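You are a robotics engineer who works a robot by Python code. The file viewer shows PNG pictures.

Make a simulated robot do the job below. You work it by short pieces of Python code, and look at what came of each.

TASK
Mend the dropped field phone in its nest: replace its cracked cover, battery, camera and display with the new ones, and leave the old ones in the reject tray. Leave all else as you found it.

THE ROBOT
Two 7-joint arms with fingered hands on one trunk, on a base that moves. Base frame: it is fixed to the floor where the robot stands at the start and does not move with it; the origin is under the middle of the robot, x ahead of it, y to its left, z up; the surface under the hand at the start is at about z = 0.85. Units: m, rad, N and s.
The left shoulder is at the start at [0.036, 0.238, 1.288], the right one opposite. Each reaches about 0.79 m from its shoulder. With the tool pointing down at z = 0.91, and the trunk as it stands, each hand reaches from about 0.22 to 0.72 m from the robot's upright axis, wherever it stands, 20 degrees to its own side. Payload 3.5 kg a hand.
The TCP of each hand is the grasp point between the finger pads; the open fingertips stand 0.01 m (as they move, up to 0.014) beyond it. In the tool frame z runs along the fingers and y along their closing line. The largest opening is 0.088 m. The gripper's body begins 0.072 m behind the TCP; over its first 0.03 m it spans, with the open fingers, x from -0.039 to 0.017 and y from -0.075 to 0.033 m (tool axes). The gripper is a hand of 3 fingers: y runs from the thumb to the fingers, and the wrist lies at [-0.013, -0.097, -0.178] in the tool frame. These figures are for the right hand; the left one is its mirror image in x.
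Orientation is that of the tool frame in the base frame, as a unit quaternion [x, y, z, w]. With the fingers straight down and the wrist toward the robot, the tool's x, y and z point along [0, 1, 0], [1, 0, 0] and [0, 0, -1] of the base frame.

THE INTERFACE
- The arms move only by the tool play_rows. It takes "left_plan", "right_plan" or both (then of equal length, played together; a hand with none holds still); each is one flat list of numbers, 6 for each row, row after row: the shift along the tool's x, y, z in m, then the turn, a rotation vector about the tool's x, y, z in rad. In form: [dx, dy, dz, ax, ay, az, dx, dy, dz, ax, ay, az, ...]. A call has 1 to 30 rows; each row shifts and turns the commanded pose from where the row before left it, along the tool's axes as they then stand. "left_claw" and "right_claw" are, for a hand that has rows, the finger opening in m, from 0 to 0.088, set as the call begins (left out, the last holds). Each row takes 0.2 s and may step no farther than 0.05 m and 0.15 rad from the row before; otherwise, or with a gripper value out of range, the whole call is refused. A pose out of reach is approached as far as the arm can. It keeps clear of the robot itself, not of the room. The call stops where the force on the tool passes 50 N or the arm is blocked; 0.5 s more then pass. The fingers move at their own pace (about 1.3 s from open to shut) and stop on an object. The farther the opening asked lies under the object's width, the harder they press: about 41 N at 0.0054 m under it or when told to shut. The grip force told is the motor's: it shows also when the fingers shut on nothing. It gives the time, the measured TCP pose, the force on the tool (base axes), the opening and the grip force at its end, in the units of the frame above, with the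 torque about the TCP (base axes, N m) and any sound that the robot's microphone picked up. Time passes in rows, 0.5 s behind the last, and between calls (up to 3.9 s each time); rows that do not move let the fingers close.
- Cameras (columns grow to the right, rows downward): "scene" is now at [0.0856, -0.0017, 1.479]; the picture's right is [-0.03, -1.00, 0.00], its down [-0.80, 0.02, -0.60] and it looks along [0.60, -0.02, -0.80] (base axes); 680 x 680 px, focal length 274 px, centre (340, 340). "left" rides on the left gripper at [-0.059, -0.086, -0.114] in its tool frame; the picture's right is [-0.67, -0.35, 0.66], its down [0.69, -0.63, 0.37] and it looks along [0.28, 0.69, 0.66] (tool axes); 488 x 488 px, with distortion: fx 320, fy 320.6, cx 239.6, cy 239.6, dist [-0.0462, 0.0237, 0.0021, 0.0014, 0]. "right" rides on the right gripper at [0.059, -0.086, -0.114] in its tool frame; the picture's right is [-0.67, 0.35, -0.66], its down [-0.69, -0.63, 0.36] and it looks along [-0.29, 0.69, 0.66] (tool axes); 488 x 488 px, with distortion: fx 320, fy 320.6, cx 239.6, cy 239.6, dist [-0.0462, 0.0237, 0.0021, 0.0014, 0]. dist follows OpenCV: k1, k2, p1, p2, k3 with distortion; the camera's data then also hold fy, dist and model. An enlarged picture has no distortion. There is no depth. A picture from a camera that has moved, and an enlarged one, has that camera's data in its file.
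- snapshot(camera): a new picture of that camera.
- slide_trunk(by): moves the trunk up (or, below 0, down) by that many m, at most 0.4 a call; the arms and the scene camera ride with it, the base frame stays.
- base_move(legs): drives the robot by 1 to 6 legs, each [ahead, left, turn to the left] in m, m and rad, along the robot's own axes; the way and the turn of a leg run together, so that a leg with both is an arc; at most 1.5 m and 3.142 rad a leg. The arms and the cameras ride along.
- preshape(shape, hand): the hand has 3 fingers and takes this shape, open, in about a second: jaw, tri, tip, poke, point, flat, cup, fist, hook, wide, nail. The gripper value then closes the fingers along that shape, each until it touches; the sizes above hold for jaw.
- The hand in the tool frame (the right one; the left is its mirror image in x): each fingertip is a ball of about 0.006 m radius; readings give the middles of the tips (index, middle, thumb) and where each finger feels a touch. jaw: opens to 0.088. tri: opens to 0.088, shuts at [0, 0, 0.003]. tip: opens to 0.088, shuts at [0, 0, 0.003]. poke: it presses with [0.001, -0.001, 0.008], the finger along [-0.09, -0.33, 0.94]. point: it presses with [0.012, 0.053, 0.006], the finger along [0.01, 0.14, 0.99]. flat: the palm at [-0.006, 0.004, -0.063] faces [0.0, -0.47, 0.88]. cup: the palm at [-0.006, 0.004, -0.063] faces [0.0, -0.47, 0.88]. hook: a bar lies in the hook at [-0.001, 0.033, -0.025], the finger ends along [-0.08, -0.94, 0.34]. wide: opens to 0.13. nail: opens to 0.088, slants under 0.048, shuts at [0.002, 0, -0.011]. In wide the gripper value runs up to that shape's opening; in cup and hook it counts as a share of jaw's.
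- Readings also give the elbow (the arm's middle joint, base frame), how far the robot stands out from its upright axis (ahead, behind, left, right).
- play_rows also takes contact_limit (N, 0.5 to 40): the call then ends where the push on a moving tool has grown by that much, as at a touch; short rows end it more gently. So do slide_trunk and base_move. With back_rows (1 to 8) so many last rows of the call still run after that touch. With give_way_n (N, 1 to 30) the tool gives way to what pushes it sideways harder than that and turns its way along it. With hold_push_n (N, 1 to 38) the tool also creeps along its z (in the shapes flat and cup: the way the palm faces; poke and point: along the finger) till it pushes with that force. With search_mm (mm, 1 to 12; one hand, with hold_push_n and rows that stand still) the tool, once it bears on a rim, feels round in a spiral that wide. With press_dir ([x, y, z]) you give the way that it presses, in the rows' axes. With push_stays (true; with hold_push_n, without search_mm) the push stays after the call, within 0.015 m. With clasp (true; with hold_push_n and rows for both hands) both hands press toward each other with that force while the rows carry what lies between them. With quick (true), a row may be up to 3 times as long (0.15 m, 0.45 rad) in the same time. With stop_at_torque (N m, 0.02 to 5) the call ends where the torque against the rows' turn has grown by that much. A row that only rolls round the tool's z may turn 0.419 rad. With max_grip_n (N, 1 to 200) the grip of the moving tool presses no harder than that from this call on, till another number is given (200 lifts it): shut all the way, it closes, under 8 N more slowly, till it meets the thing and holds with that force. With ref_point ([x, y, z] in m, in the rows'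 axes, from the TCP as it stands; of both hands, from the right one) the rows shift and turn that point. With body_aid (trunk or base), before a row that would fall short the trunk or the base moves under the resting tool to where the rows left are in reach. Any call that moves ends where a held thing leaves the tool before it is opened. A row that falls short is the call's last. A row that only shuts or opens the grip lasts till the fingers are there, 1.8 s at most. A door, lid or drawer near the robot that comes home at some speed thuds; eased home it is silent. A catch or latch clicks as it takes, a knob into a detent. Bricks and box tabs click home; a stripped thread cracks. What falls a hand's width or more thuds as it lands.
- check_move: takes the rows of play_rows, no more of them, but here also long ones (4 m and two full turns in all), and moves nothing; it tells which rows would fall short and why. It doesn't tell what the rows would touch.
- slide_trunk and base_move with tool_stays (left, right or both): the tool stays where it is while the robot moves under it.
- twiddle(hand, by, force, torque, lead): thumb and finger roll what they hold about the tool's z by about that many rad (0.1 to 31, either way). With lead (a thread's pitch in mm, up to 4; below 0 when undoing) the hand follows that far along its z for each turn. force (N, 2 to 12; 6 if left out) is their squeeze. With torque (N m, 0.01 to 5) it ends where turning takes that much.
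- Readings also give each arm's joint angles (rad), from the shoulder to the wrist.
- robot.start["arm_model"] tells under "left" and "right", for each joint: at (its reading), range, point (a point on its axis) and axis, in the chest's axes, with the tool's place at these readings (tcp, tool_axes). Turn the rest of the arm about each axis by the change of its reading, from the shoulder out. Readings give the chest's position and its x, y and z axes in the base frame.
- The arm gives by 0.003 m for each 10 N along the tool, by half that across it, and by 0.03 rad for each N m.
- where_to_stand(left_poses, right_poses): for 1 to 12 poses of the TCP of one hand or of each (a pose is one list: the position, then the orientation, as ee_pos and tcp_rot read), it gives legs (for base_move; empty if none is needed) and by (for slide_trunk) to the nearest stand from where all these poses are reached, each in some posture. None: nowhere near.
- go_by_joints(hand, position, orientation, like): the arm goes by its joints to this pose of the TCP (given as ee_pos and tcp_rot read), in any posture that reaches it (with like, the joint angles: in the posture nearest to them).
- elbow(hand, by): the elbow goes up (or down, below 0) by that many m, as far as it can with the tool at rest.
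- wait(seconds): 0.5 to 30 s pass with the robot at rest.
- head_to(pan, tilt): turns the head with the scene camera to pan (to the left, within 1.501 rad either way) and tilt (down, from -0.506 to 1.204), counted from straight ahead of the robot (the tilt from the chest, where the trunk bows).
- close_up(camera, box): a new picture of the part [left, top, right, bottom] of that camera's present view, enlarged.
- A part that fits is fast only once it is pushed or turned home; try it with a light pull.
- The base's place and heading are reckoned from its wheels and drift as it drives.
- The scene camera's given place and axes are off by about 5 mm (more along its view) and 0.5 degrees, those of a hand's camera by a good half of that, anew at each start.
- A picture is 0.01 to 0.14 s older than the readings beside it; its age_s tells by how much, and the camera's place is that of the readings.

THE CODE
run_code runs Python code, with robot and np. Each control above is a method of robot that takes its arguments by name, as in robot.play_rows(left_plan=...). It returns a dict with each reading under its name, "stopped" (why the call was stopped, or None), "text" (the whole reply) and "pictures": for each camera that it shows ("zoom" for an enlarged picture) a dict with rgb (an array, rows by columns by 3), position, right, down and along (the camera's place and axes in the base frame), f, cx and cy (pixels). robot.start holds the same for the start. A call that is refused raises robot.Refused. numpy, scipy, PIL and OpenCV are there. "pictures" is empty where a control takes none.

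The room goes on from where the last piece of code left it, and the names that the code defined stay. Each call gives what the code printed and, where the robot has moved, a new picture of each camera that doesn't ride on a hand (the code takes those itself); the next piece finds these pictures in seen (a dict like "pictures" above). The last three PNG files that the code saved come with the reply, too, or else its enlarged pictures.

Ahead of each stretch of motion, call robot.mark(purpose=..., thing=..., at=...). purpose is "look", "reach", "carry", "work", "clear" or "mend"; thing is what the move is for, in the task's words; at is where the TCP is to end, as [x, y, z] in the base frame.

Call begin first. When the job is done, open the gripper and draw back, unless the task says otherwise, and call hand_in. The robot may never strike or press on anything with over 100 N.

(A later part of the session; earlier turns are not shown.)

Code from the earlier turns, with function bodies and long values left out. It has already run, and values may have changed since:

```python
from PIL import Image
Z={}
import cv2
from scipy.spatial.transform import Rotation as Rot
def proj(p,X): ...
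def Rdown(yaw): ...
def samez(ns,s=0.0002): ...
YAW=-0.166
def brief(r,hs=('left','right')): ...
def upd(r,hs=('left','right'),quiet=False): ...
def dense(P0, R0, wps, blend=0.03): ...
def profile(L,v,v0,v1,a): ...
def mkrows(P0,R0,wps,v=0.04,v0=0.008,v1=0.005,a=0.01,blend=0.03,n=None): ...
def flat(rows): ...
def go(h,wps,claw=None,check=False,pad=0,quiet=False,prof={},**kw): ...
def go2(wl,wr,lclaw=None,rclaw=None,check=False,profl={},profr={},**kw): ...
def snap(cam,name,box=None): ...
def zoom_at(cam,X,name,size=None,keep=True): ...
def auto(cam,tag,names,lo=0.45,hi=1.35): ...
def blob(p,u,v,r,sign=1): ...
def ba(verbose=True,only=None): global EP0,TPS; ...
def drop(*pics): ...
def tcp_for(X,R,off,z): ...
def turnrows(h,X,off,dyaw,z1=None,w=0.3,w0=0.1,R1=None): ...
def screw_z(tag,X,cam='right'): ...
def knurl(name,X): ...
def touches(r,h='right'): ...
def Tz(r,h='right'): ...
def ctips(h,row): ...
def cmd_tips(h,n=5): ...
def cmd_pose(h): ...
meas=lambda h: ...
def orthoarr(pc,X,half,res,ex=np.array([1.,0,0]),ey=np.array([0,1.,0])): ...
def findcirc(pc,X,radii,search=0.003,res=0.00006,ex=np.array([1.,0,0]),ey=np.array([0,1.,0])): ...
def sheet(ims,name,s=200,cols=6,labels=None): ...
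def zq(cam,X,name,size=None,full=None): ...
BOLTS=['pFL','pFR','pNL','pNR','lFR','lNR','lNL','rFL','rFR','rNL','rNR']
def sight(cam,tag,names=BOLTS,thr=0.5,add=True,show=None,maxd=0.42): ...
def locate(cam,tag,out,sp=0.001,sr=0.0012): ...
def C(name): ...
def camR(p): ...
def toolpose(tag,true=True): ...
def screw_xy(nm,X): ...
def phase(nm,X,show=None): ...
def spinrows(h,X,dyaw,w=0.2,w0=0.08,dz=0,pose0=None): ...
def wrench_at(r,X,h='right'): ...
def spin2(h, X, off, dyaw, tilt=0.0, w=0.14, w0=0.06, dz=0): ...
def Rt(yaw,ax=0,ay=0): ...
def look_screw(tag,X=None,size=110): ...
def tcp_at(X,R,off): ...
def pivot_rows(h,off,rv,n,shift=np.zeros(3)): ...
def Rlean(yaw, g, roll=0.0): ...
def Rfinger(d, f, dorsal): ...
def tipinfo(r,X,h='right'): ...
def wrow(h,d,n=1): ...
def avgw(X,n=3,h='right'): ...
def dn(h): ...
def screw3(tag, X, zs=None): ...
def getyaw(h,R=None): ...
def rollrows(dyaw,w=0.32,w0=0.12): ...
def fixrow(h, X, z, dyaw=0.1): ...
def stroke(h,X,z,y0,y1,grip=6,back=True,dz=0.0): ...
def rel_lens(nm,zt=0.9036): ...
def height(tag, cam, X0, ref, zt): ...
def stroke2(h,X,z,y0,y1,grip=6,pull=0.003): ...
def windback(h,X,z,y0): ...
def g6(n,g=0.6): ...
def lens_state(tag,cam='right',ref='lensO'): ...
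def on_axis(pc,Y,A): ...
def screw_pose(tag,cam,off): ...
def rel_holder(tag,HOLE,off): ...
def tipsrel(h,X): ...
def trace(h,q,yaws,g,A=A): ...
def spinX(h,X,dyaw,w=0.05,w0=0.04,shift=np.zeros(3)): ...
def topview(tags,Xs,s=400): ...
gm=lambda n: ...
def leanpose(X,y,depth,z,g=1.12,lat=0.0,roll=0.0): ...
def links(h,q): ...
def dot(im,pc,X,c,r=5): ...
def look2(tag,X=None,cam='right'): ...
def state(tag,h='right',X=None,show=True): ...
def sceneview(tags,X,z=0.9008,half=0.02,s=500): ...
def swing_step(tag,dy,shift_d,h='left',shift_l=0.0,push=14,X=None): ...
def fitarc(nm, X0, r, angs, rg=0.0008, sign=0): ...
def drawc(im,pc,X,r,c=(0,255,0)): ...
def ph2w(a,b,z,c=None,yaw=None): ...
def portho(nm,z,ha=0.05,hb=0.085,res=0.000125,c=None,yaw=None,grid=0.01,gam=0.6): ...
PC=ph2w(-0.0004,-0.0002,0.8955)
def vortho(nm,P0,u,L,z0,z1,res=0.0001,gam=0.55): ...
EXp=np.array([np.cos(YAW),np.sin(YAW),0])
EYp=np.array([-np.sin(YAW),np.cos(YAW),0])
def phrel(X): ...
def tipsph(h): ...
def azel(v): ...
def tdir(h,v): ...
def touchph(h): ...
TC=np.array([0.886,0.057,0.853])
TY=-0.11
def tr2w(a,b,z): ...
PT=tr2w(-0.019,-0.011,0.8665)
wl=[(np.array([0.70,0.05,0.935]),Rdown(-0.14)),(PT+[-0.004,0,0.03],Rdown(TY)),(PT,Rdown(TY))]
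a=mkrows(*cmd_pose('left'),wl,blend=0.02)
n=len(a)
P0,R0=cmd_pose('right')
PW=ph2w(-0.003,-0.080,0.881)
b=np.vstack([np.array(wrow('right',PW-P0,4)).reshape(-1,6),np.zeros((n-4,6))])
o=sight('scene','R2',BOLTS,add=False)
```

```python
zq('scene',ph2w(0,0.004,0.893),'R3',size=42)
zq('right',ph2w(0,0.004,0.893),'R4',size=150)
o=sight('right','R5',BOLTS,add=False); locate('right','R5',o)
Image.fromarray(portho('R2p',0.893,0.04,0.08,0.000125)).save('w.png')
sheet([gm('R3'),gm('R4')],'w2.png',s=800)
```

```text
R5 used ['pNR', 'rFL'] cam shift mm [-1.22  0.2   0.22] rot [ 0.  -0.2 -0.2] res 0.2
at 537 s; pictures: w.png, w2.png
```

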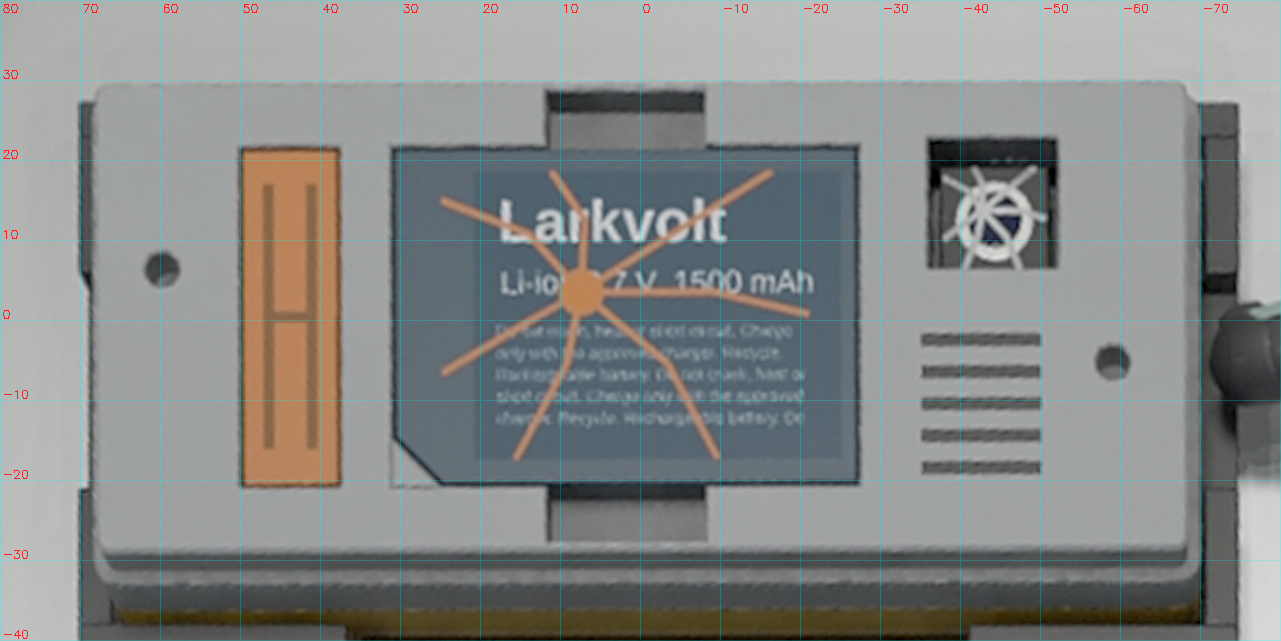

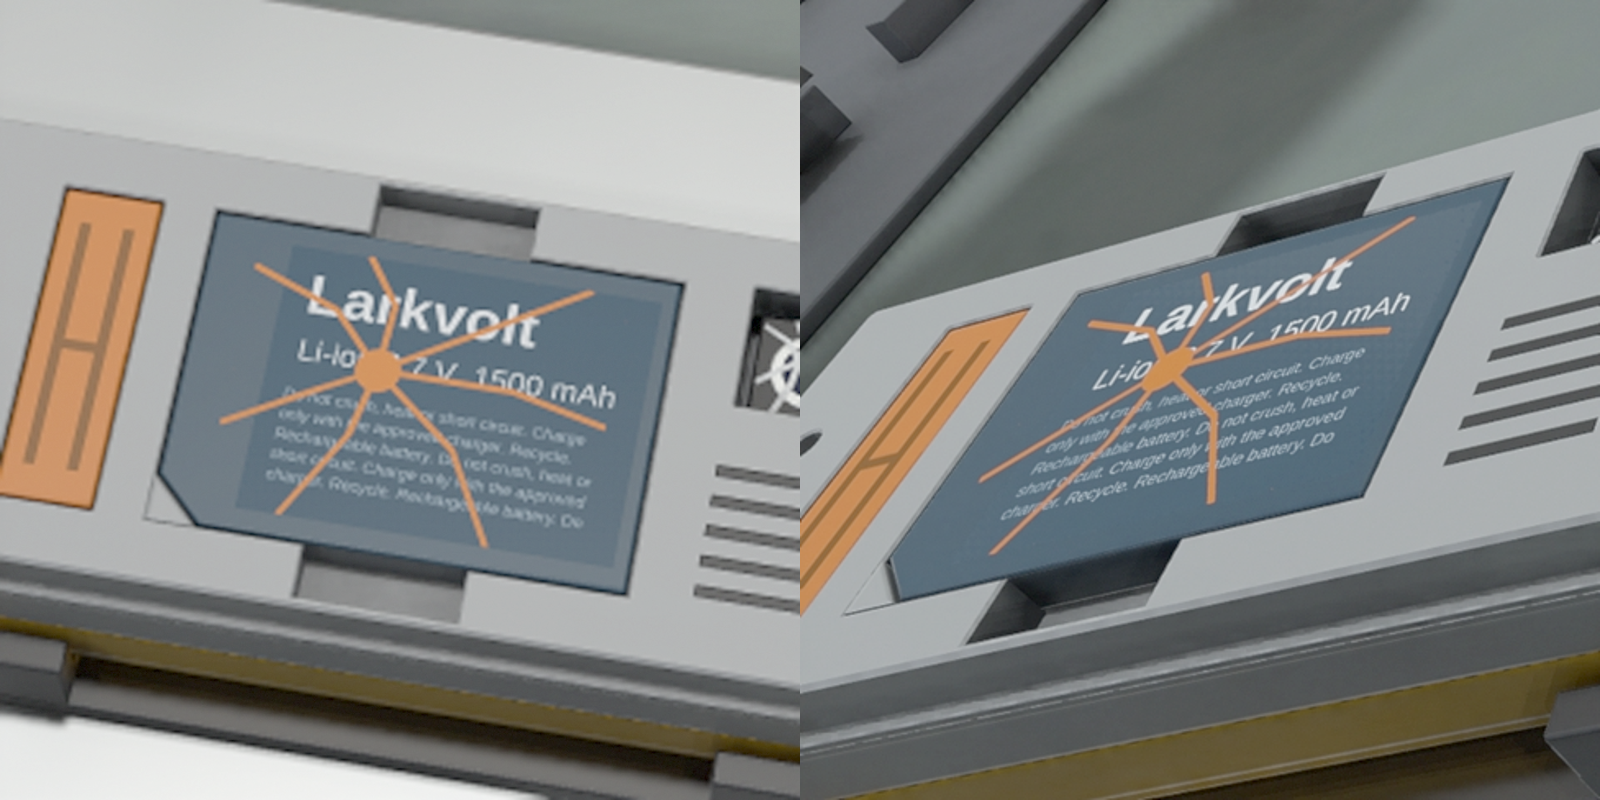

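```python
BC=ph2w(0.0006,0.0018,0.8935)
robot.mark(purpose='clear',thing='cracked cover',at=[0.865,0.05,0.89])
P0,R0=cmd_pose('left')
rows=np.vstack([wrow('left',[0,0,-0.001],1),np.zeros((1,6)),mkrows(P0-[0,0,0.001],R0,[(P0+[-0.004,0,0.035],R0),(np.array([0.70,0.047,0.935]),Rdown(-0.15)),(np.r_[BC[:2],0.922],Rdown(YAW))],v0=0.005,blend=0.02)])
r=upd(robot.play_rows(left_plan=flat(rows),left_claw=0.074),('left',))
robot.mark(purpose='reach',thing='cracked battery',at=[float(BC[0]),float(BC[1]),0.899])
r=upd(robot.preshape(shape='nail',hand='left'),('left',))
r=upd(robot.play_rows(left_plan=wrow('left',[0,0,-0.010],3)+[0.]*6,left_claw=0.046),('left',))
print(tipsph('left'))
zq('right',ph2w(0,0.002,0.905),'S1',size=190); zq('left',ph2w(0,0.002,0.905),'S2',size=200); zq('scene',tr2w(-0.02,-0.01,0.86),'S3',size=100)
sheet([gm('S1'),gm('S2'),gm('S3')],'w.png',s=640)
```

```text
t 541.0 stopped: None
left [0.5627 0.0409 0.92  ] yaw -0.166 zax [ 0.003 -0.    -1.   ] F [-0.2, 0.9, 0.7] T [-0.01, 0.01, 0.0] w 0.0733 gf 0.0 q [ 0.28  0.26 -0.86  2.11  0.53 -2.01  1.53] tips [[-0.0045, 0.0428, 0.0033], [0.0094, 0.0428, 0.0034], [0.0004, -0.0435, 0.0024]]
  | left joints allow a turn about the tool's z of: [5.585, -0.524]
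t 541.9 stopped: None
left [0.5629 0.0409 0.92  ] yaw -0.166 zax [ 0.003 -0.    -1.   ] F [0.0, -0.7, 0.2] T [-0.01, 0.03, -0.02] w 0.0883 gf 0.0 q [ 0.28  0.26 -0.86  2.11  0.53 -2.01  1.53] tips [[-0.0002, 0.0487, 0.0019], [0.0062, -0.0025, -0.0365], [0.0003, -0.0512, 0.0007]]
t 543.2 stopped: None
left [0.5635 0.0409 0.9116] yaw -0.166 zax [ 0.004 -0.002 -1.   ] F [1.1, 0.0, 0.4] T [-0.02, 0.03, -0.05] w 0.0422 gf 0.0 q [ 0.28  0.28 -0.88  2.09  0.51 -1.97  1.53] tips [[-0.0005, 0.0241, -0.0099], [0.0075, -0.0038, -0.0421], [-0.0003, -0.0263, -0.0089]]
  | left joints allow a turn about the tool's z of: [5.585, -0.698]
[[ 0.0252 -0.0005  0.9216]
 [-0.0028  0.0076  0.9537]
 [-0.0252 -0.0003  0.9204]]
at 543 s; pictures: scene, w.png
```

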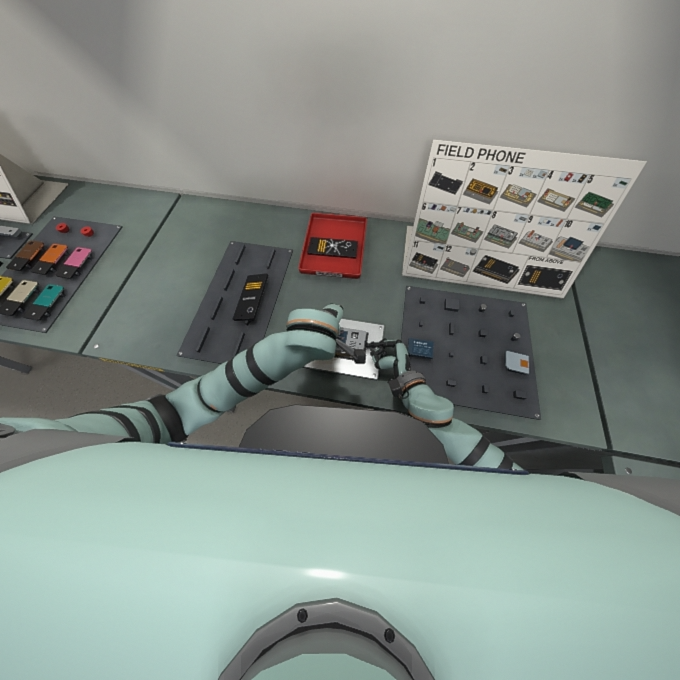

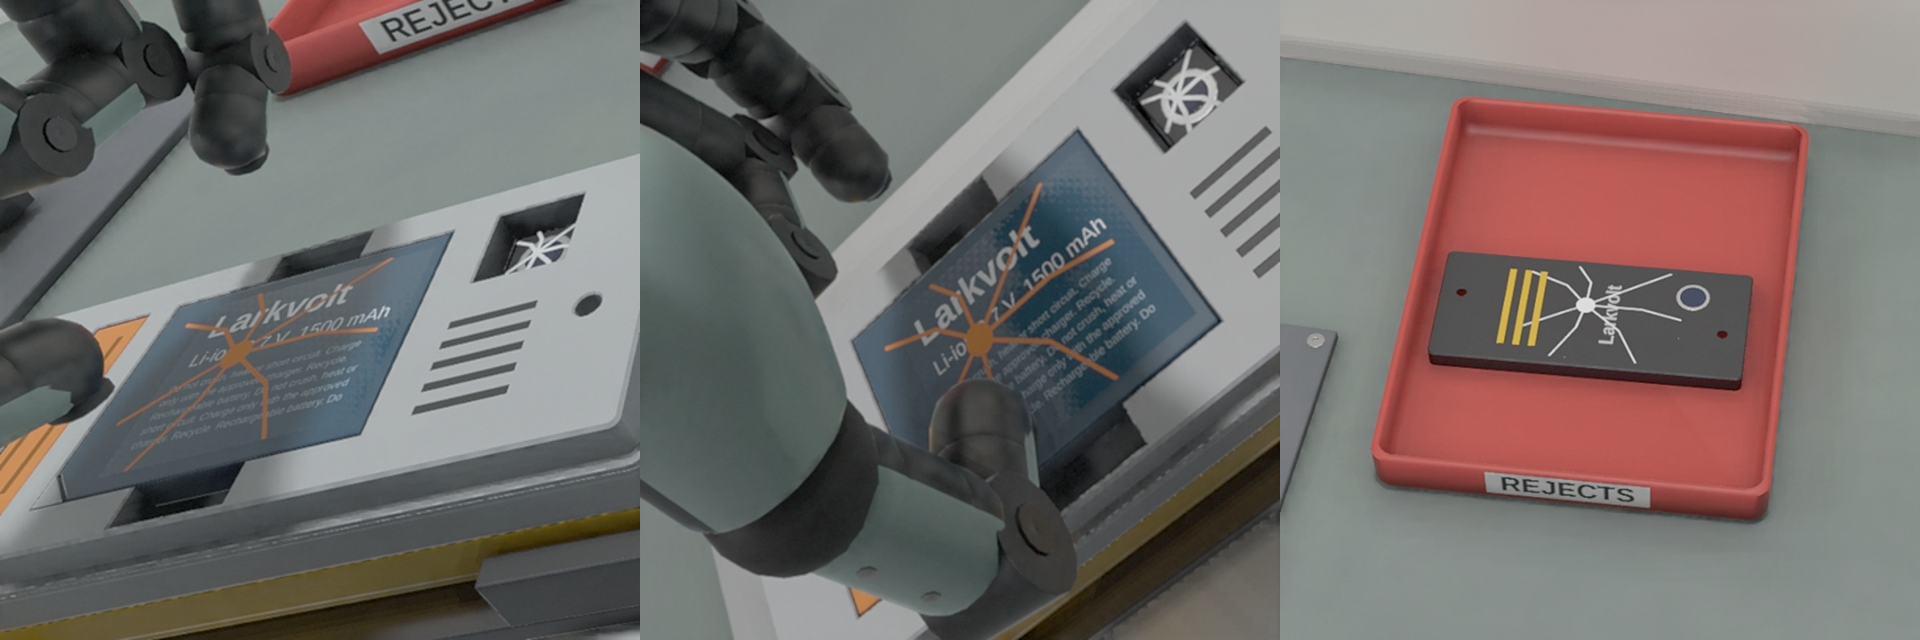

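```python
r=upd(robot.wait(seconds=0.5),('left',))
P,R=meas('left'); T=P+np.array(r['left_fingertips'],float)@R.T
o=sight('right','S4',BOLTS,add=False); locate('right','S4',o)
o=sight('left','S5',BOLTS,add=False); locate('left','S5',o); print(phrel(toolpose('S5')[0]),phrel(P))
zq('right',T[0],'S4i',size=82); zq('right',T[2],'S4t',size=82); zq('left',T[0],'S5i',size=82); zq('left',T[2],'S5t',size=82)
ims=[]
for n,k in [('S4i',0),('S5i',0),('S4t',2),('S5t',2)]:
    im=(255*(Z[n]['rgb']/255.)**0.5).astype(np.uint8).copy(); pc=C(n); u=proj(pc,T[k])[0]; rad=0.006*pc['f']/np.dot(T[k]-pc['position'],pc['along'])
    cv2.circle(im,(int(u[0]),int(u[1])),int(rad),(0,255,0),1); cv2.circle(im,(int(u[0]),int(u[1])),2,(0,255,0),-1)
    for g in range(0,488,50): cv2.putText(im,str(g),(g,10),0,0.35,(255,0,0),1); cv2.putText(im,str(g),(0,g+4),0,0.35,(255,0,0),1)
    ims.append(im)
Image.fromarray(np.hstack(ims)).save('w.png')
```

```text
t 543.7 stopped: None
left [0.5635 0.0408 0.9117] yaw -0.166 zax [ 0.004 -0.002 -1.   ] F [-0.1, 1.0, 0.4] T [0.01, -0.01, -0.02] w 0.0469 gf 0.1 q [ 0.28  0.28 -0.88  2.09  0.51 -1.97  1.53] tips [[-0.0014, 0.0279, -0.0103], [0.007, -0.0031, -0.0386], [0.0005, -0.0296, -0.0114]]
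  | left_mean force: [0.35, -0.26, 0.1]
  | right_mean force: [-0.02, 0.18, 0.21]
S4 used ['pNR', 'rFL'] cam shift mm [-1.29  0.2   0.25] rot [ 0.  -0.2 -0.2] res 0.2
S5 used ['pFR', 'rFL'] cam shift mm [0.09 0.3  1.08] rot [ 0.6 -0.2 -0.2] res 0.5
[0.0011 0.0008 0.9118] [ 0.0012 -0.0001  0.9117]
Traceback (most recent call last):
  File "code184", line 8, in <module>
    im=(255*(Z[n]['rgb']/255.)**0.5).astype(np.uint8).copy(); pc=C(n); u=proj(pc,T[k])[0]; rad=0.006*pc['f']/np.dot(T[k]-pc['position'],pc['along'])
             ~^^^
KeyError: 'S4t'
at 544 s; pictures: scene, 3706_zoom.png, 3709_zoom.png, 3711_zoom.png
```

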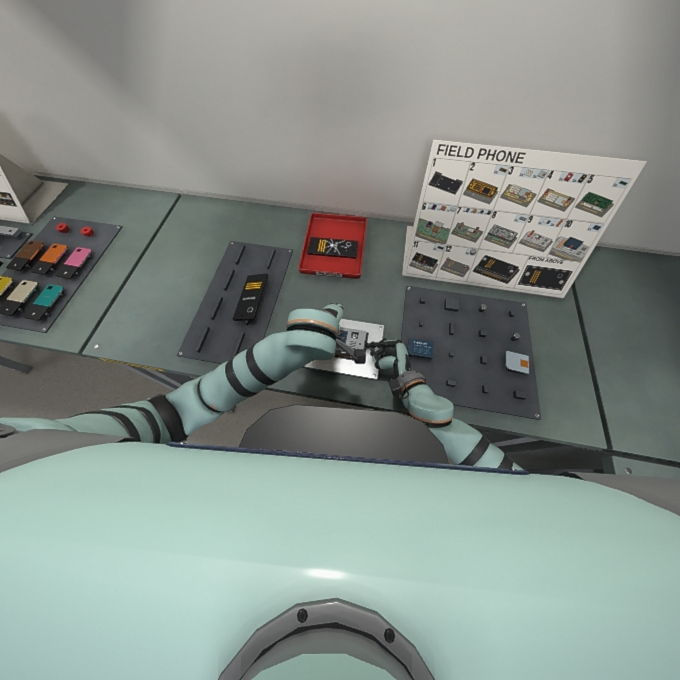

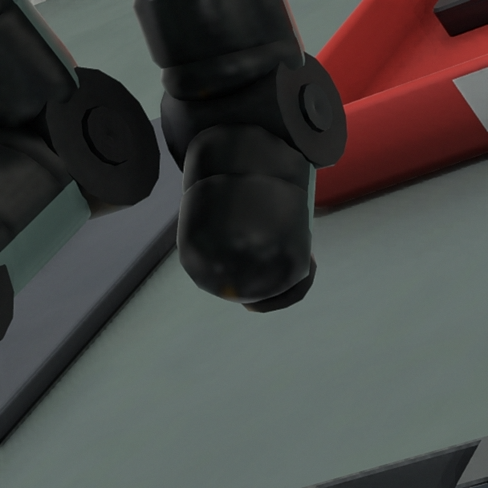

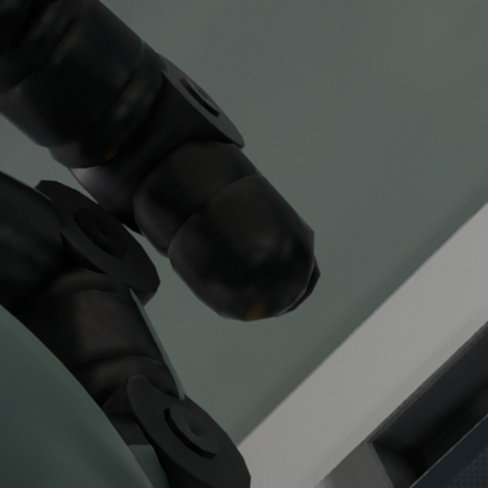

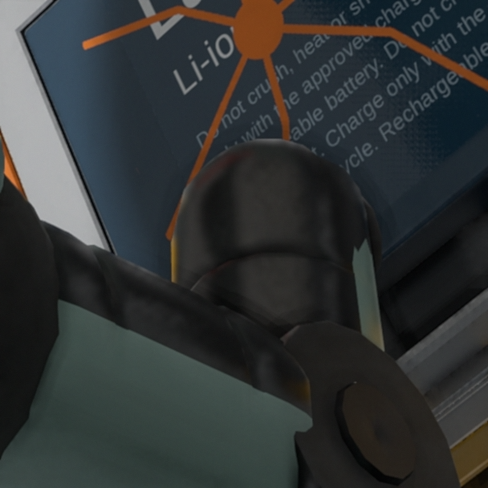

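```python
robot.mark(purpose='reach',thing='cracked battery',at=[float(BC[0]),float(BC[1]),0.889])
r=upd(robot.play_rows(left_plan=wrow('left',0.001*EYp+[0,0,-0.015],4)+[0.]*6,left_claw=0.040,max_grip_n=5),('left',))
print(tipsph('left'))
r=upd(robot.play_rows(left_plan=wrow('left',[0,0,-0.012],6),contact_limit=3),('left',))
print(tipsph('left'),touchph('left'))
def nailviews(tag):
    zq('right',ph2w(0.024,0.002,0.894),tag+'i',size=82); zq('right',ph2w(-0.024,0.002,0.894),tag+'t',size=82); zq('left',ph2w(0.024,0.002,0.894),tag+'li',size=82); zq('left',ph2w(-0.024,0.002,0.894),tag+'lt',size=82)
    sheet([(255*(Z[tag+k]['rgb']/255.)**0.5).astype(np.uint8) for k in ['i','t','li','lt']],'w.png',s=488)
nailviews('S6')
```

```text
t 545.1 stopped: None
left [0.563  0.0444 0.8969] yaw -0.166 zax [ 0.004 -0.002 -1.   ] F [0.1, -0.1, 0.6] T [-0.01, 0.04, -0.01] w 0.0405 gf 0.0 q [ 0.28  0.3  -0.9   2.07  0.48 -1.9   1.52] tips [[-0.0005, 0.0262, -0.0095], [0.0067, -0.0027, -0.0409], [-0.0002, -0.0271, -0.0111]]
  | left joints allow a turn about the tool's z of: [5.585, -0.698]
[[ 0.0262  0.0029  0.9065]
 [-0.0028  0.0101  0.9378]
 [-0.0271  0.0032  0.9079]]
t 546.8 stopped: stopped in row 6 (left hand): the force on the tool changed by as much as was asked; the commanded pose now lies on the row's line, as far along as the tool got
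left [0.5642 0.0427 0.8881] yaw -0.166 zax [ 0.004 -0.002 -1.   ] F [-0.5, 0.3, 1.3] T [-0.02, 0.01, 0.0] w 0.0401 gf 0.0 q [ 0.28  0.31 -0.91  2.04  0.46 -1.86  1.52] tips [[-0.0007, 0.0254, -0.0112], [0.0067, -0.0027, -0.0409], [-0.0009, -0.0267, -0.0109]]
  | left_touch: [[-0.0034, 0.0271, -0.0053], -, -]
  | left joints allow a turn about the tool's z of: [5.585, -0.698]
  | stopped in row 6 (left hand): the force on the tool changed by as much as was asked; the commanded pose now lies on the row's line, as far along as the tool got
[[ 0.0269  0.0012  0.8994]
 [-0.0013  0.0087  0.929 ]
 [-0.0252  0.001   0.8989]] [array([ 0.0286, -0.0015,  0.8935]), None, None]
at 547 s; pictures: scene, w.png
```

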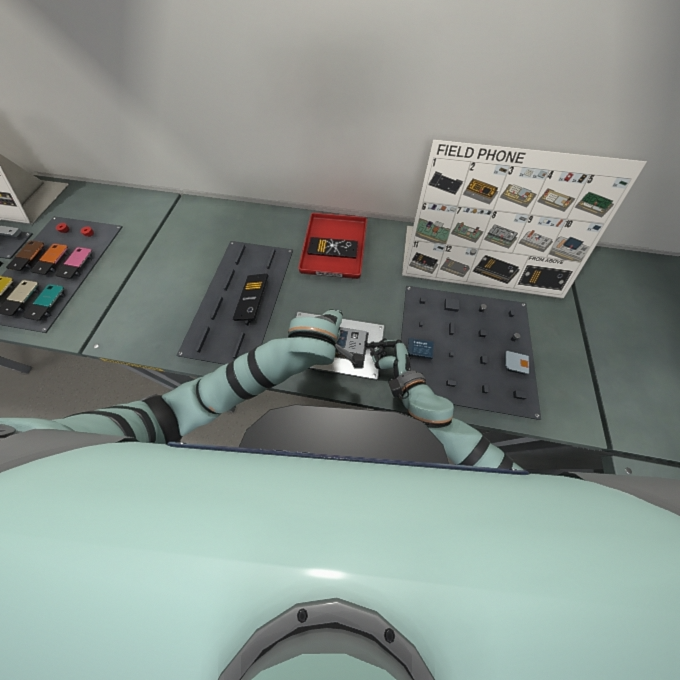

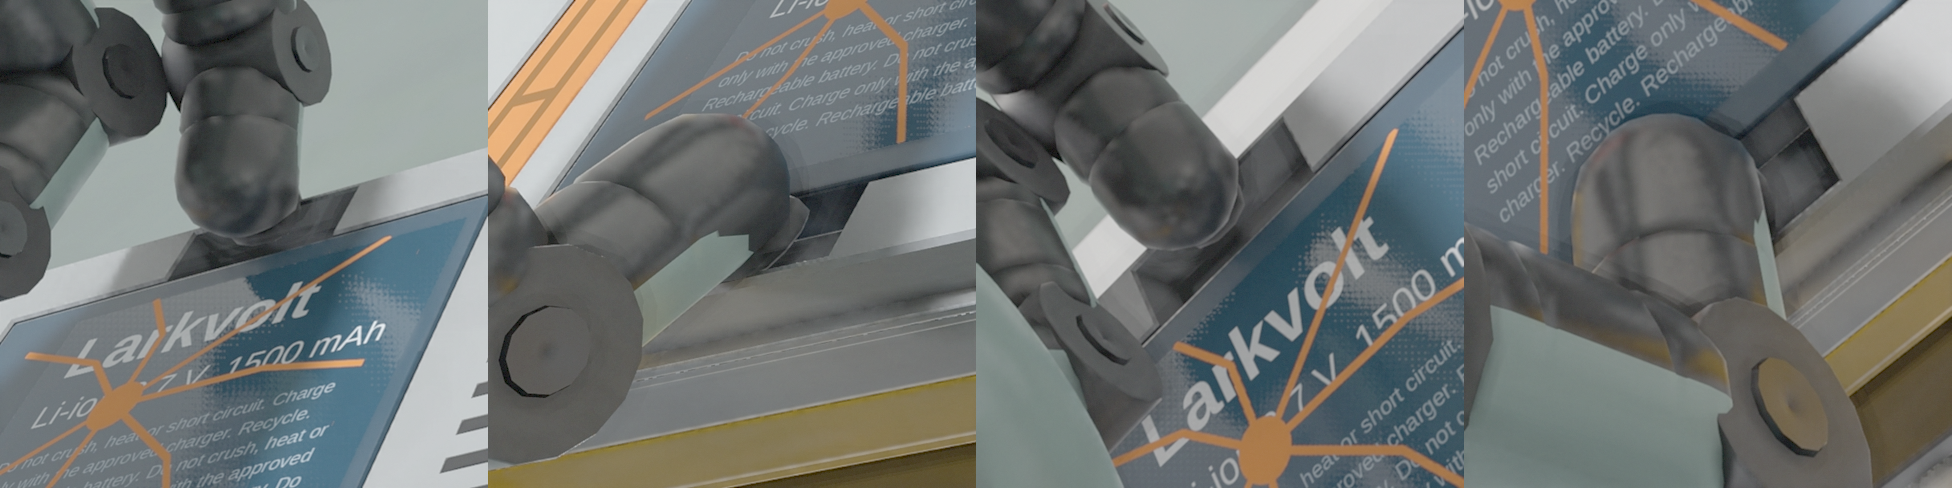

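```python
robot.mark(purpose='work',thing='cracked battery',at=[float(BC[0]),float(BC[1]),0.886])
r=upd(robot.play_rows(left_plan=wrow('left',-0.0005*EXp,1)+[0.]*36,left_claw=0.0,max_grip_n=8,hold_push_n=6),('left',))
print(tipsph('left'),touchph('left'))
nailviews('S7')
```

```text
t 548.9 stopped: None
left [0.5627 0.0435 0.8876] yaw -0.166 zax [ 0.004 -0.002 -1.   ] F [0.9, -0.1, 5.7] T [-0.01, 0.03, 0.03] w 0.0367 gf 8.0 q [ 0.28  0.31 -0.91  2.04  0.45 -1.86  1.52] tips [[-0.0006, 0.0243, -0.0109], [0.007, -0.002, -0.0494], [-0.0015, -0.0258, -0.0106]]
  | left_mean force: [1.18, 0.63, 6.45]
  | left_touch: [[0.0021, 0.0225, -0.0052], -, [0.0017, -0.0227, -0.0048]]
  | right_mean force: [-0.2, 0.09, 0.09]
  | left joints allow a turn about the tool's z of: [5.585, -0.698]
[[ 0.0242  0.0019  0.8986]
 [-0.0023  0.0095  0.937 ]
 [-0.0259  0.001   0.8981]] [array([0.0224, 0.0046, 0.8929]), None, array([-0.0228,  0.0041,  0.8923])]
at 549 s; pictures: scene, w.png
```

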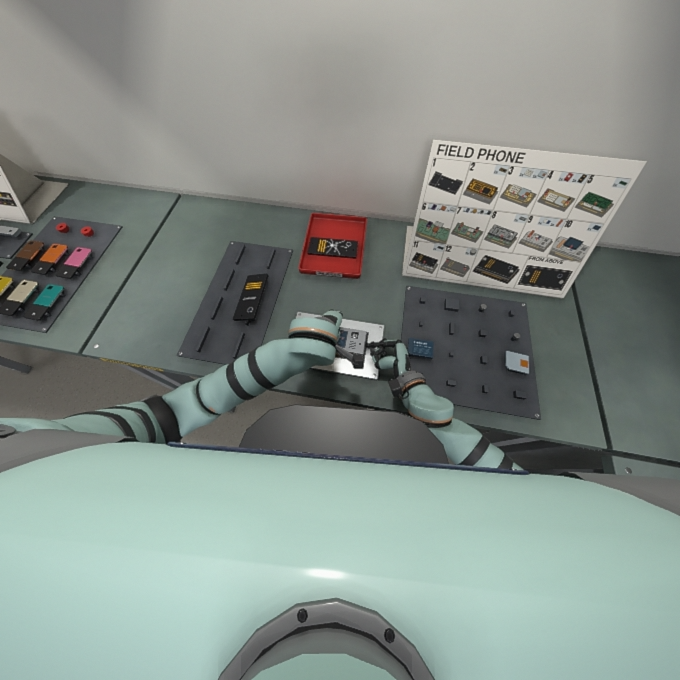

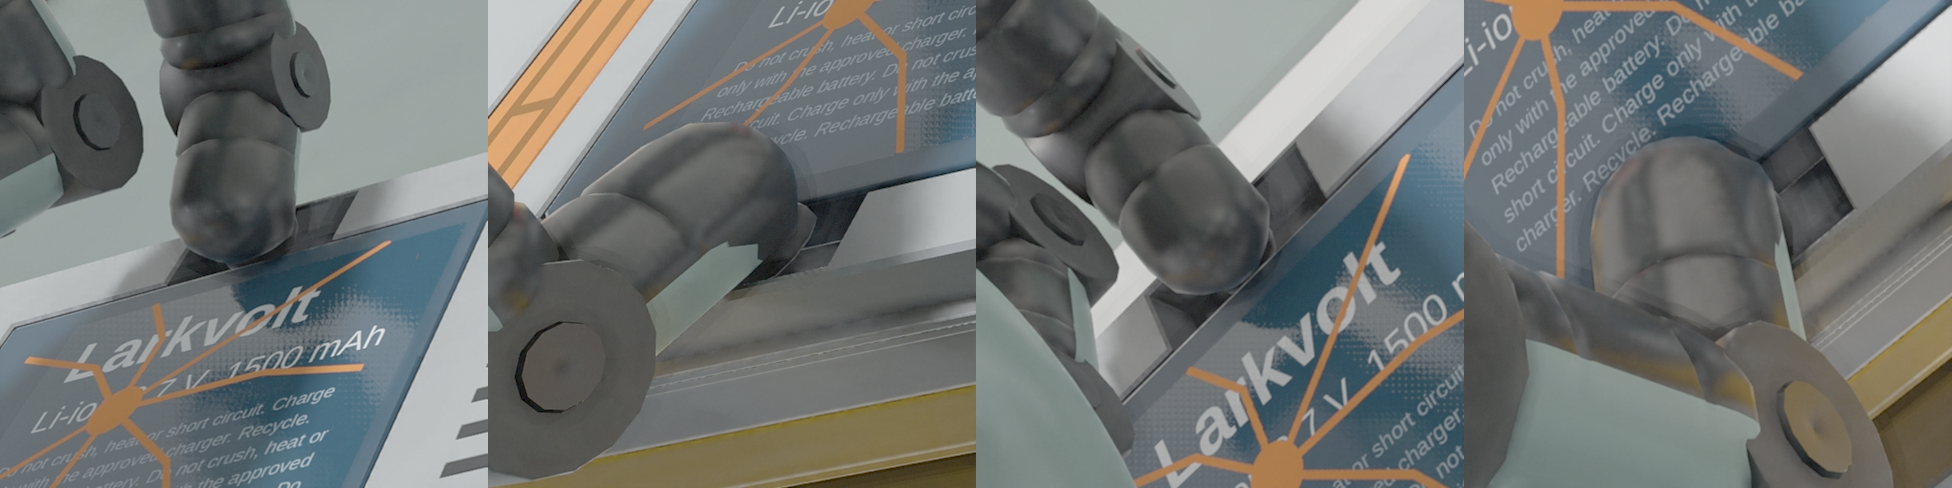

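```python
robot.mark(purpose='work',thing='midframe of the phone, to hold it down',at=[float(x) for x in ph2w(-0.003,-0.077,0.882)])
r=upd(robot.play_rows(right_plan=wrow('right',0.004*EYp+[0,0,0.0022],1)+wrow('right',0.008*EYp,2)+wrow('right',0.002*EYp+[0,0,-0.0045],3)+[0.]*18,hold_push_n=28,press_dir=tdir('right',EYp+[0,0,-0.1]),push_stays=True))
print(touchph('right'),tipsph('left'),touchph('left'))
robot.mark(purpose='work',thing='cracked battery',at=[float(BC[0]),float(BC[1]),0.895])
r=upd(robot.play_rows(left_plan=wrow('left',0.002*EYp+0.001*EXp,1)+[0.]*12,max_grip_n=200,hold_push_n=6),('left',))
print(tipsph('left'),touchph('left'))
nailviews('S8')
```

```text
t 550.9 stopped: None
left [0.5613 0.0412 0.8871] yaw -0.164 zax [ 0.006  0.002 -1.   ] F [2.5, 0.9, 5.3] T [0.01, 0.02, -0.07] w 0.0367 gf 7.4 q [ 0.28  0.32 -0.91  2.04  0.46 -1.85  1.52] tips [[-0.0008, 0.0235, -0.0101], [0.007, -0.002, -0.0494], [0.0001, -0.0243, -0.0114]]
right [ 0.5462 -0.036   0.8809] yaw -0.512 zax [ 0.448  0.795 -0.409] F [-7.2, -28.3, 5.7] T [0.01, -0.08, -0.16] w 0.0001 gf 0.0 q [-0.16  0.44 -0.82  1.94 -0.68 -0.54  2.51] tips [[0.0024, 0.001, 0.0027], [-0.006, -0.0029, -0.0407], [0.0052, -0.003, -0.0341]]
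  | left_mean force: [3.0, 0.77, 4.93]
  | left_touch: [[0.0031, 0.0219, -0.0048], -, [0.0026, -0.0228, -0.0051]]
  | right_mean force: [-7.33, -29.39, 7.61]
  | right_touch: [[0.0043, 0.0034, 0.0088], -, -]
  | right joints allow a turn about the tool's z of: [1.571, -0.175]
[array([ 0.0033, -0.0706,  0.8812]), None, None] [[ 0.0224 -0.0008  0.8973]
 [-0.0034  0.0068  0.9365]
 [-0.0254 -0.      0.8984]] [array([0.0208, 0.0031, 0.892 ]), None, array([-0.0239,  0.0025,  0.8921])]
t 551.8 stopped: None
left [0.5626 0.0414 0.8894] yaw -0.166 zax [-0.001  0.002 -1.   ] F [-2.3, -2.8, 7.1] T [0.06, 0.11, -0.09] w 0.0341 gf 41.4 q [ 0.28  0.32 -0.91  2.05  0.47 -1.85  1.52] tips [[-0.0025, 0.0244, -0.0101], [0.007, -0.002, -0.0494], [-0.0011, -0.0235, -0.011]]
  | left_mean force: [-0.42, -1.59, 7.6]
  | left_touch: [[0.0023, 0.0223, -0.0048], -, [0.0024, -0.0203, -0.0045]]
  | right_mean force: [-5.88, -26.37, 5.43]
  | right_touch: [[0.0043, 0.0056, 0.0094], -, -]
  | left joints allow a turn about the tool's z of: [5.585, -0.698]
[[ 0.0246 -0.0021  0.8995]
 [-0.0018  0.0073  0.9388]
 [-0.0233 -0.0008  0.9004]] [array([0.0225, 0.0027, 0.8942]), None, array([-0.0201,  0.0028,  0.8939])]
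at 552 s; pictures: scene, w.png
```

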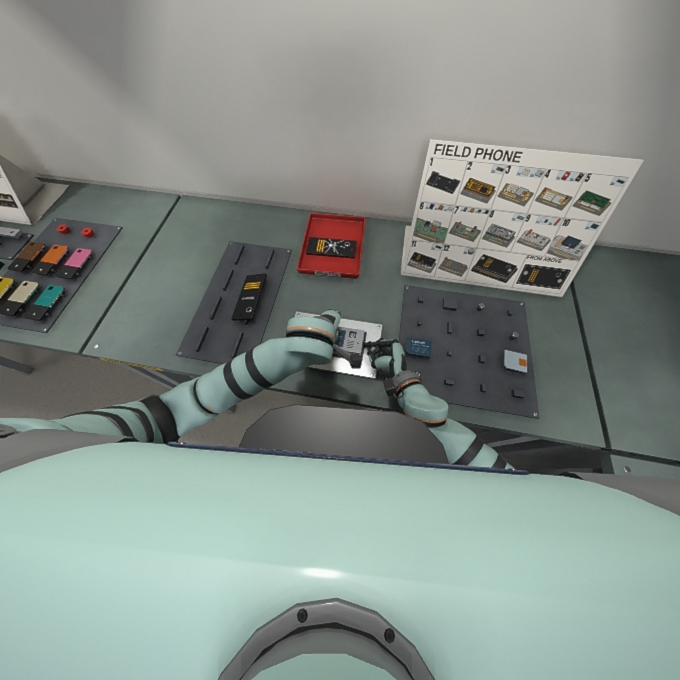

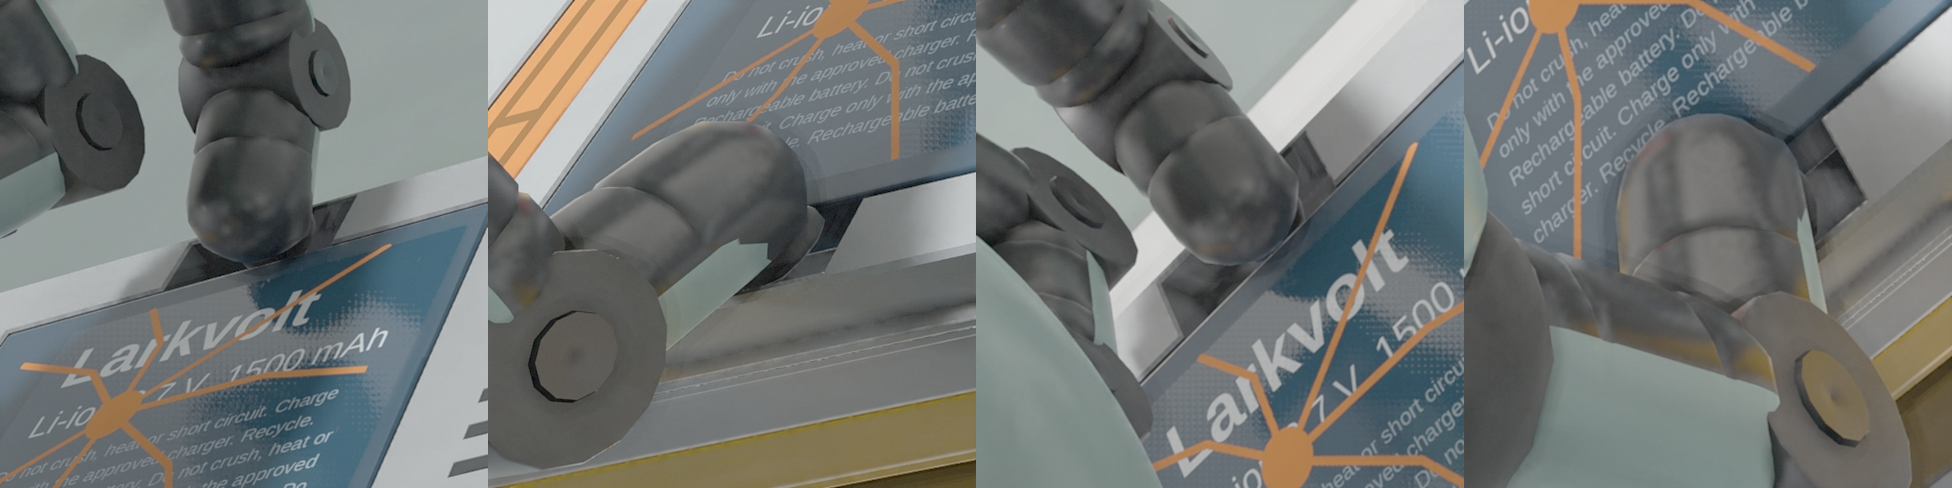

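```python
print(cmd_pose('left')[0])
r=upd(robot.play_rows(left_plan=wrow('left',[0,-0.0005,0.010],7)+[0.]*12))
print(tipsph('left'),touchph('left'))
nailviews('S9')
```

```text
[0.5641 0.0449 0.885 ]
t 553.8 stopped: stopped in row 8 (left hand): the held thing left the tool; the commanded pose is now the measured one
left [0.563  0.0405 0.8957] yaw -0.161 zax [ 0.002  0.001 -1.   ] F [0.5, 0.6, -0.5] T [0.03, -0.01, -0.01] w 0.0058 gf 0.3 q [ 0.27  0.3  -0.89  2.06  0.47 -1.89  1.52] tips [[-0.0027, 0.0058, -0.0094], [0.0073, -0.0027, -0.04], [-0.002, -0.0132, -0.011]]
right [ 0.5478 -0.0363  0.8797] yaw -0.511 zax [ 0.447  0.795 -0.411] F [-4.7, -27.0, 5.3] T [0.03, -0.02, -0.18] w 0.0001 gf 0.0 q [-0.16  0.44 -0.81  1.94 -0.68 -0.54  2.51] tips [[0.0023, 0.0005, 0.0035], [-0.006, -0.0029, -0.0407], [0.0052, -0.003, -0.0341]]
  | right_touch: [[0.0037, 0.003, 0.0091], -, -]
  | left joints allow a turn about the tool's z of: [5.585, -0.698]
  | heard: pop
  | stopped in row 8 (left hand): the held thing left the tool; the commanded pose is now the measured one
[[ 0.0065 -0.0031  0.9051]
 [-0.0021  0.0068  0.9357]
 [-0.0125 -0.0025  0.9067]] []
at 554 s; pictures: scene, w.png
```

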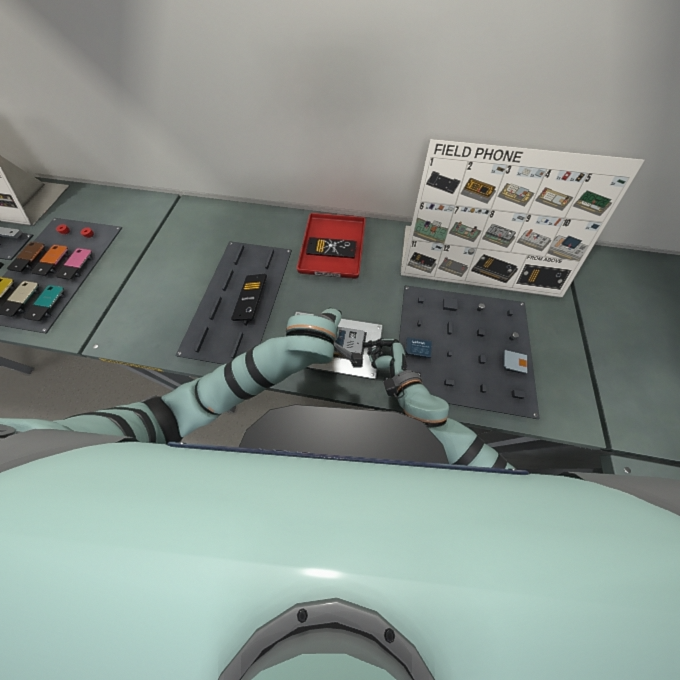

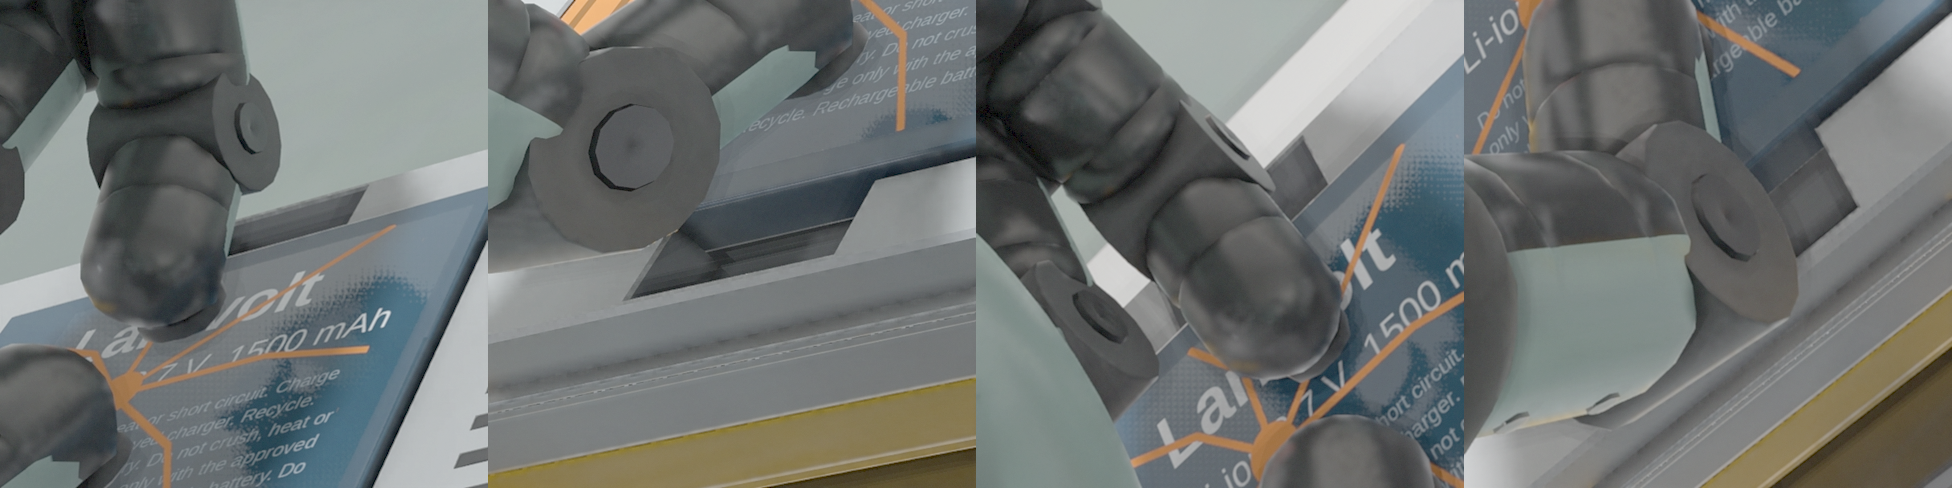

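```python
o=sight('right','S10',BOLTS,add=False); locate('right','S10',o)
zq('right',ph2w(0,0.002,0.895),'S10a',size=170); zq('left',ph2w(0,-0.01,0.895),'S10b',size=200)
sheet([gm('S10a'),gm('S10b')],'w.png',s=800)
Image.fromarray(np.hstack([vortho('S10a',ph2w(-0.0204,0.035,0),-EYp,0.07,0.880,0.905),vortho('S10a',ph2w(-0.03,-0.0268,0),EXp,0.06,0.880,0.905)])).save('w2.png')
```

```text
S10 used ['pNR', 'rFL'] cam shift mm [-0.34  1.44  0.73] rot [ 0.1 -0.5 -0.2] res 0.3
at 554 s; pictures: w.png, w2.png
```

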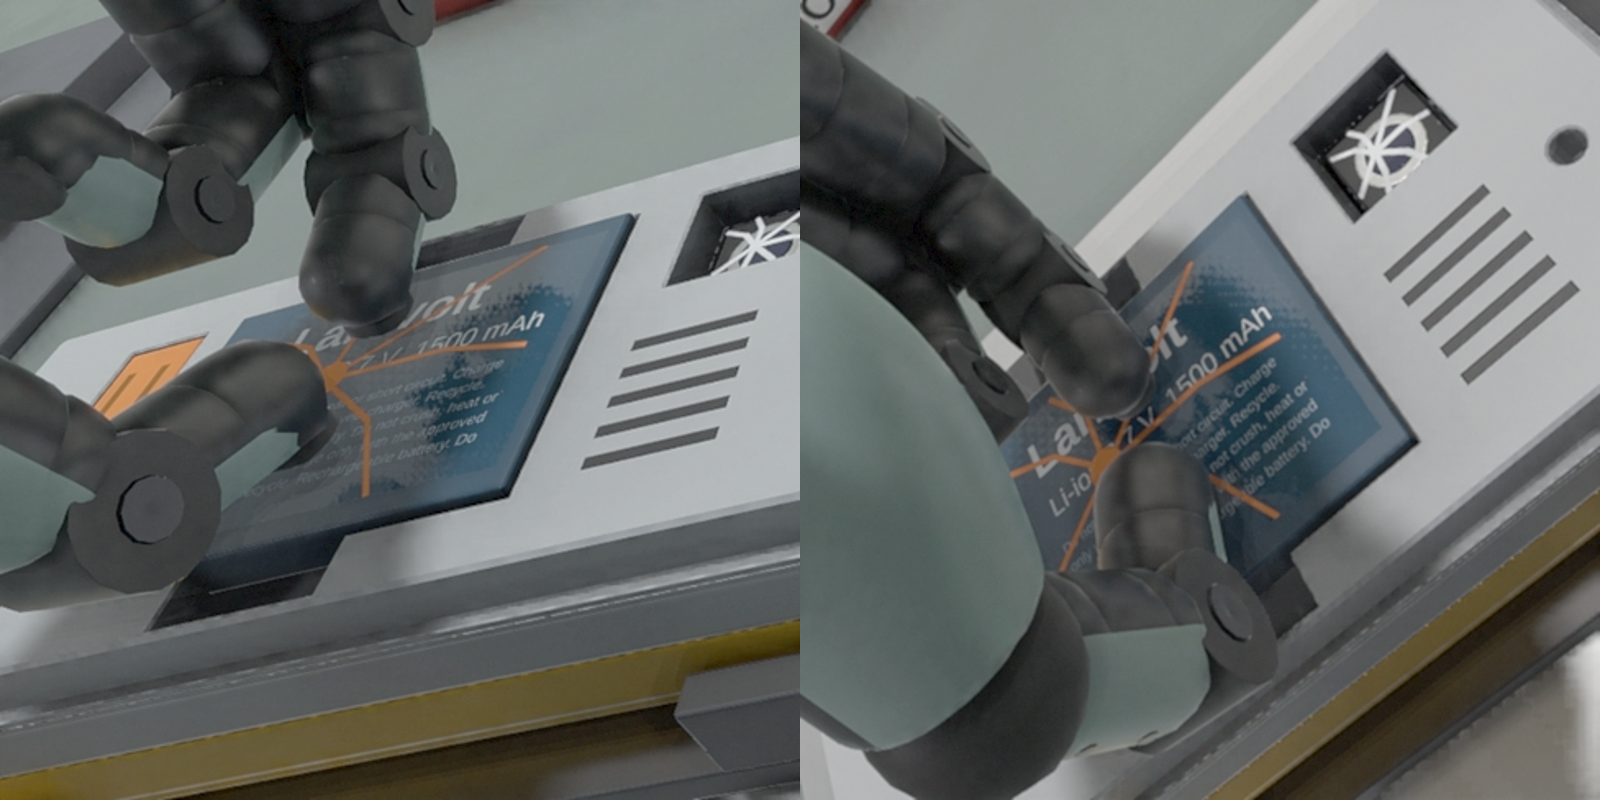

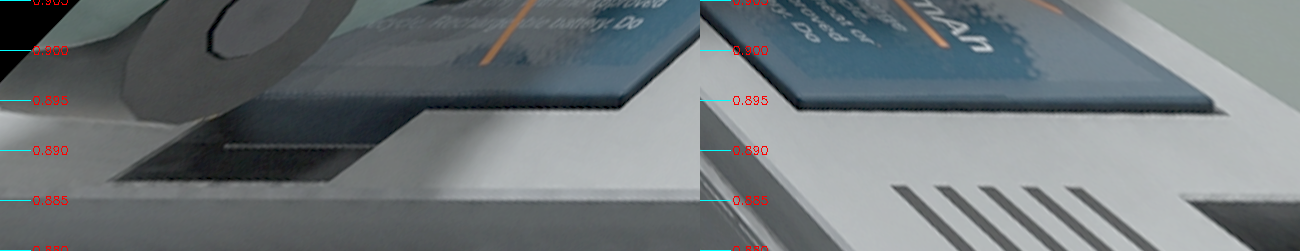

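```python
robot.mark(purpose='mend',thing='cracked battery',at=[float(BC[0]),float(BC[1]),0.888])
P0,R0=cmd_pose('right'); PW=ph2w(-0.003,-0.080,0.881)
b=np.vstack([np.array(wrow('right',PW-P0,3)).reshape(-1,6),np.zeros((2,6))])
Pl,Rl=cmd_pose('left'); Pt=ph2w(0.0003,0.0005,0.8965)
a=np.vstack([np.r_[Rl.T@(Pt-Pl),Rot.from_matrix(Rl.T@Rdown(YAW)).as_rotvec()],np.zeros((4,6))])
r=upd(robot.play_rows(left_plan=flat(a),right_plan=flat(b),left_claw=0.040,max_grip_n=8),('left',))
print(tipsph('left'))
r=upd(robot.play_rows(left_plan=wrow('left',[0,0,-0.0088],4),contact_limit=2.5),('left',))
print(tipsph('left'),touchph('left'))
r=upd(robot.play_rows(left_plan=[0.]*24,left_claw=0.0,max_grip_n=10,hold_push_n=2),('left',))
print(tipsph('left'),touchph('left'))
nailviews('S11')
```

```text
t 555.3 stopped: None
left [0.5629 0.0416 0.896 ] yaw -0.161 zax [ 0.001 -0.002 -1.   ] F [0.8, 1.4, -0.8] T [0.01, -0.04, -0.02] w 0.0409 gf 0.1 q [ 0.27  0.29 -0.9   2.06  0.47 -1.9   1.52] tips [[-0.001, 0.0263, -0.0112], [0.0068, -0.0026, -0.0389], [0.0004, -0.0263, -0.011]]
  | left_mean force: [0.17, 0.36, 0.14]
  | right_mean force: [0.06, -0.39, -0.14]
  | left joints allow a turn about the tool's z of: [5.585, -0.698]
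  | right joints allow a turn about the tool's z of: [1.571, -0.175]
[[ 0.0267 -0.0003  0.9072]
 [-0.0023  0.0074  0.9349]
 [-0.0259  0.0009  0.907 ]]
t 556.4 stopped: None
left [0.5623 0.0414 0.8884] yaw -0.161 zax [ 0.001 -0.002 -1.   ] F [0.3, 0.3, 0.2] T [-0.02, 0.01, 0.03] w 0.0409 gf 0.0 q [ 0.27  0.3  -0.91  2.04  0.45 -1.87  1.52] tips [[-0.001, 0.0263, -0.0112], [0.0068, -0.0026, -0.0389], [0.0004, -0.0263, -0.011]]
  | left_touch: [-, -, [0.0003, -0.0292, -0.0053]]
  | left joints allow a turn about the tool's z of: [5.585, -0.698]
[[ 0.0262 -0.0005  0.8996]
 [-0.0028  0.0072  0.9273]
 [-0.0264  0.0006  0.8994]] [None, None, array([-0.0293,  0.0005,  0.8937])]
t 557.7 stopped: None
left [0.5624 0.0419 0.8882] yaw -0.161 zax [ 0.001 -0.002 -1.   ] F [0.3, -0.7, 2.3] T [-0.01, 0.03, 0.0] w 0.0366 gf 9.9 q [ 0.27  0.3  -0.91  2.04  0.45 -1.86  1.52] tips [[-0.0006, 0.0237, -0.0093], [0.0071, -0.0035, -0.0451], [-0.0012, -0.0248, -0.0118]]
  | left_mean force: [0.65, -0.29, 1.89]
  | left_touch: [[0.0022, 0.0207, -0.0061], -, [0.0018, -0.0211, -0.0049]]
  | right_mean force: [-0.06, -0.05, -0.14]
  | left joints allow a turn about the tool's z of: [5.585, -0.698]
[[ 0.0236  0.0003  0.8975]
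 [-0.0037  0.008   0.9333]
 [-0.0249 -0.0005  0.9   ]] [array([0.0206, 0.0031, 0.8943]), None, array([-0.0212,  0.0025,  0.8931])]
at 558 s; pictures: scene, w.png
```

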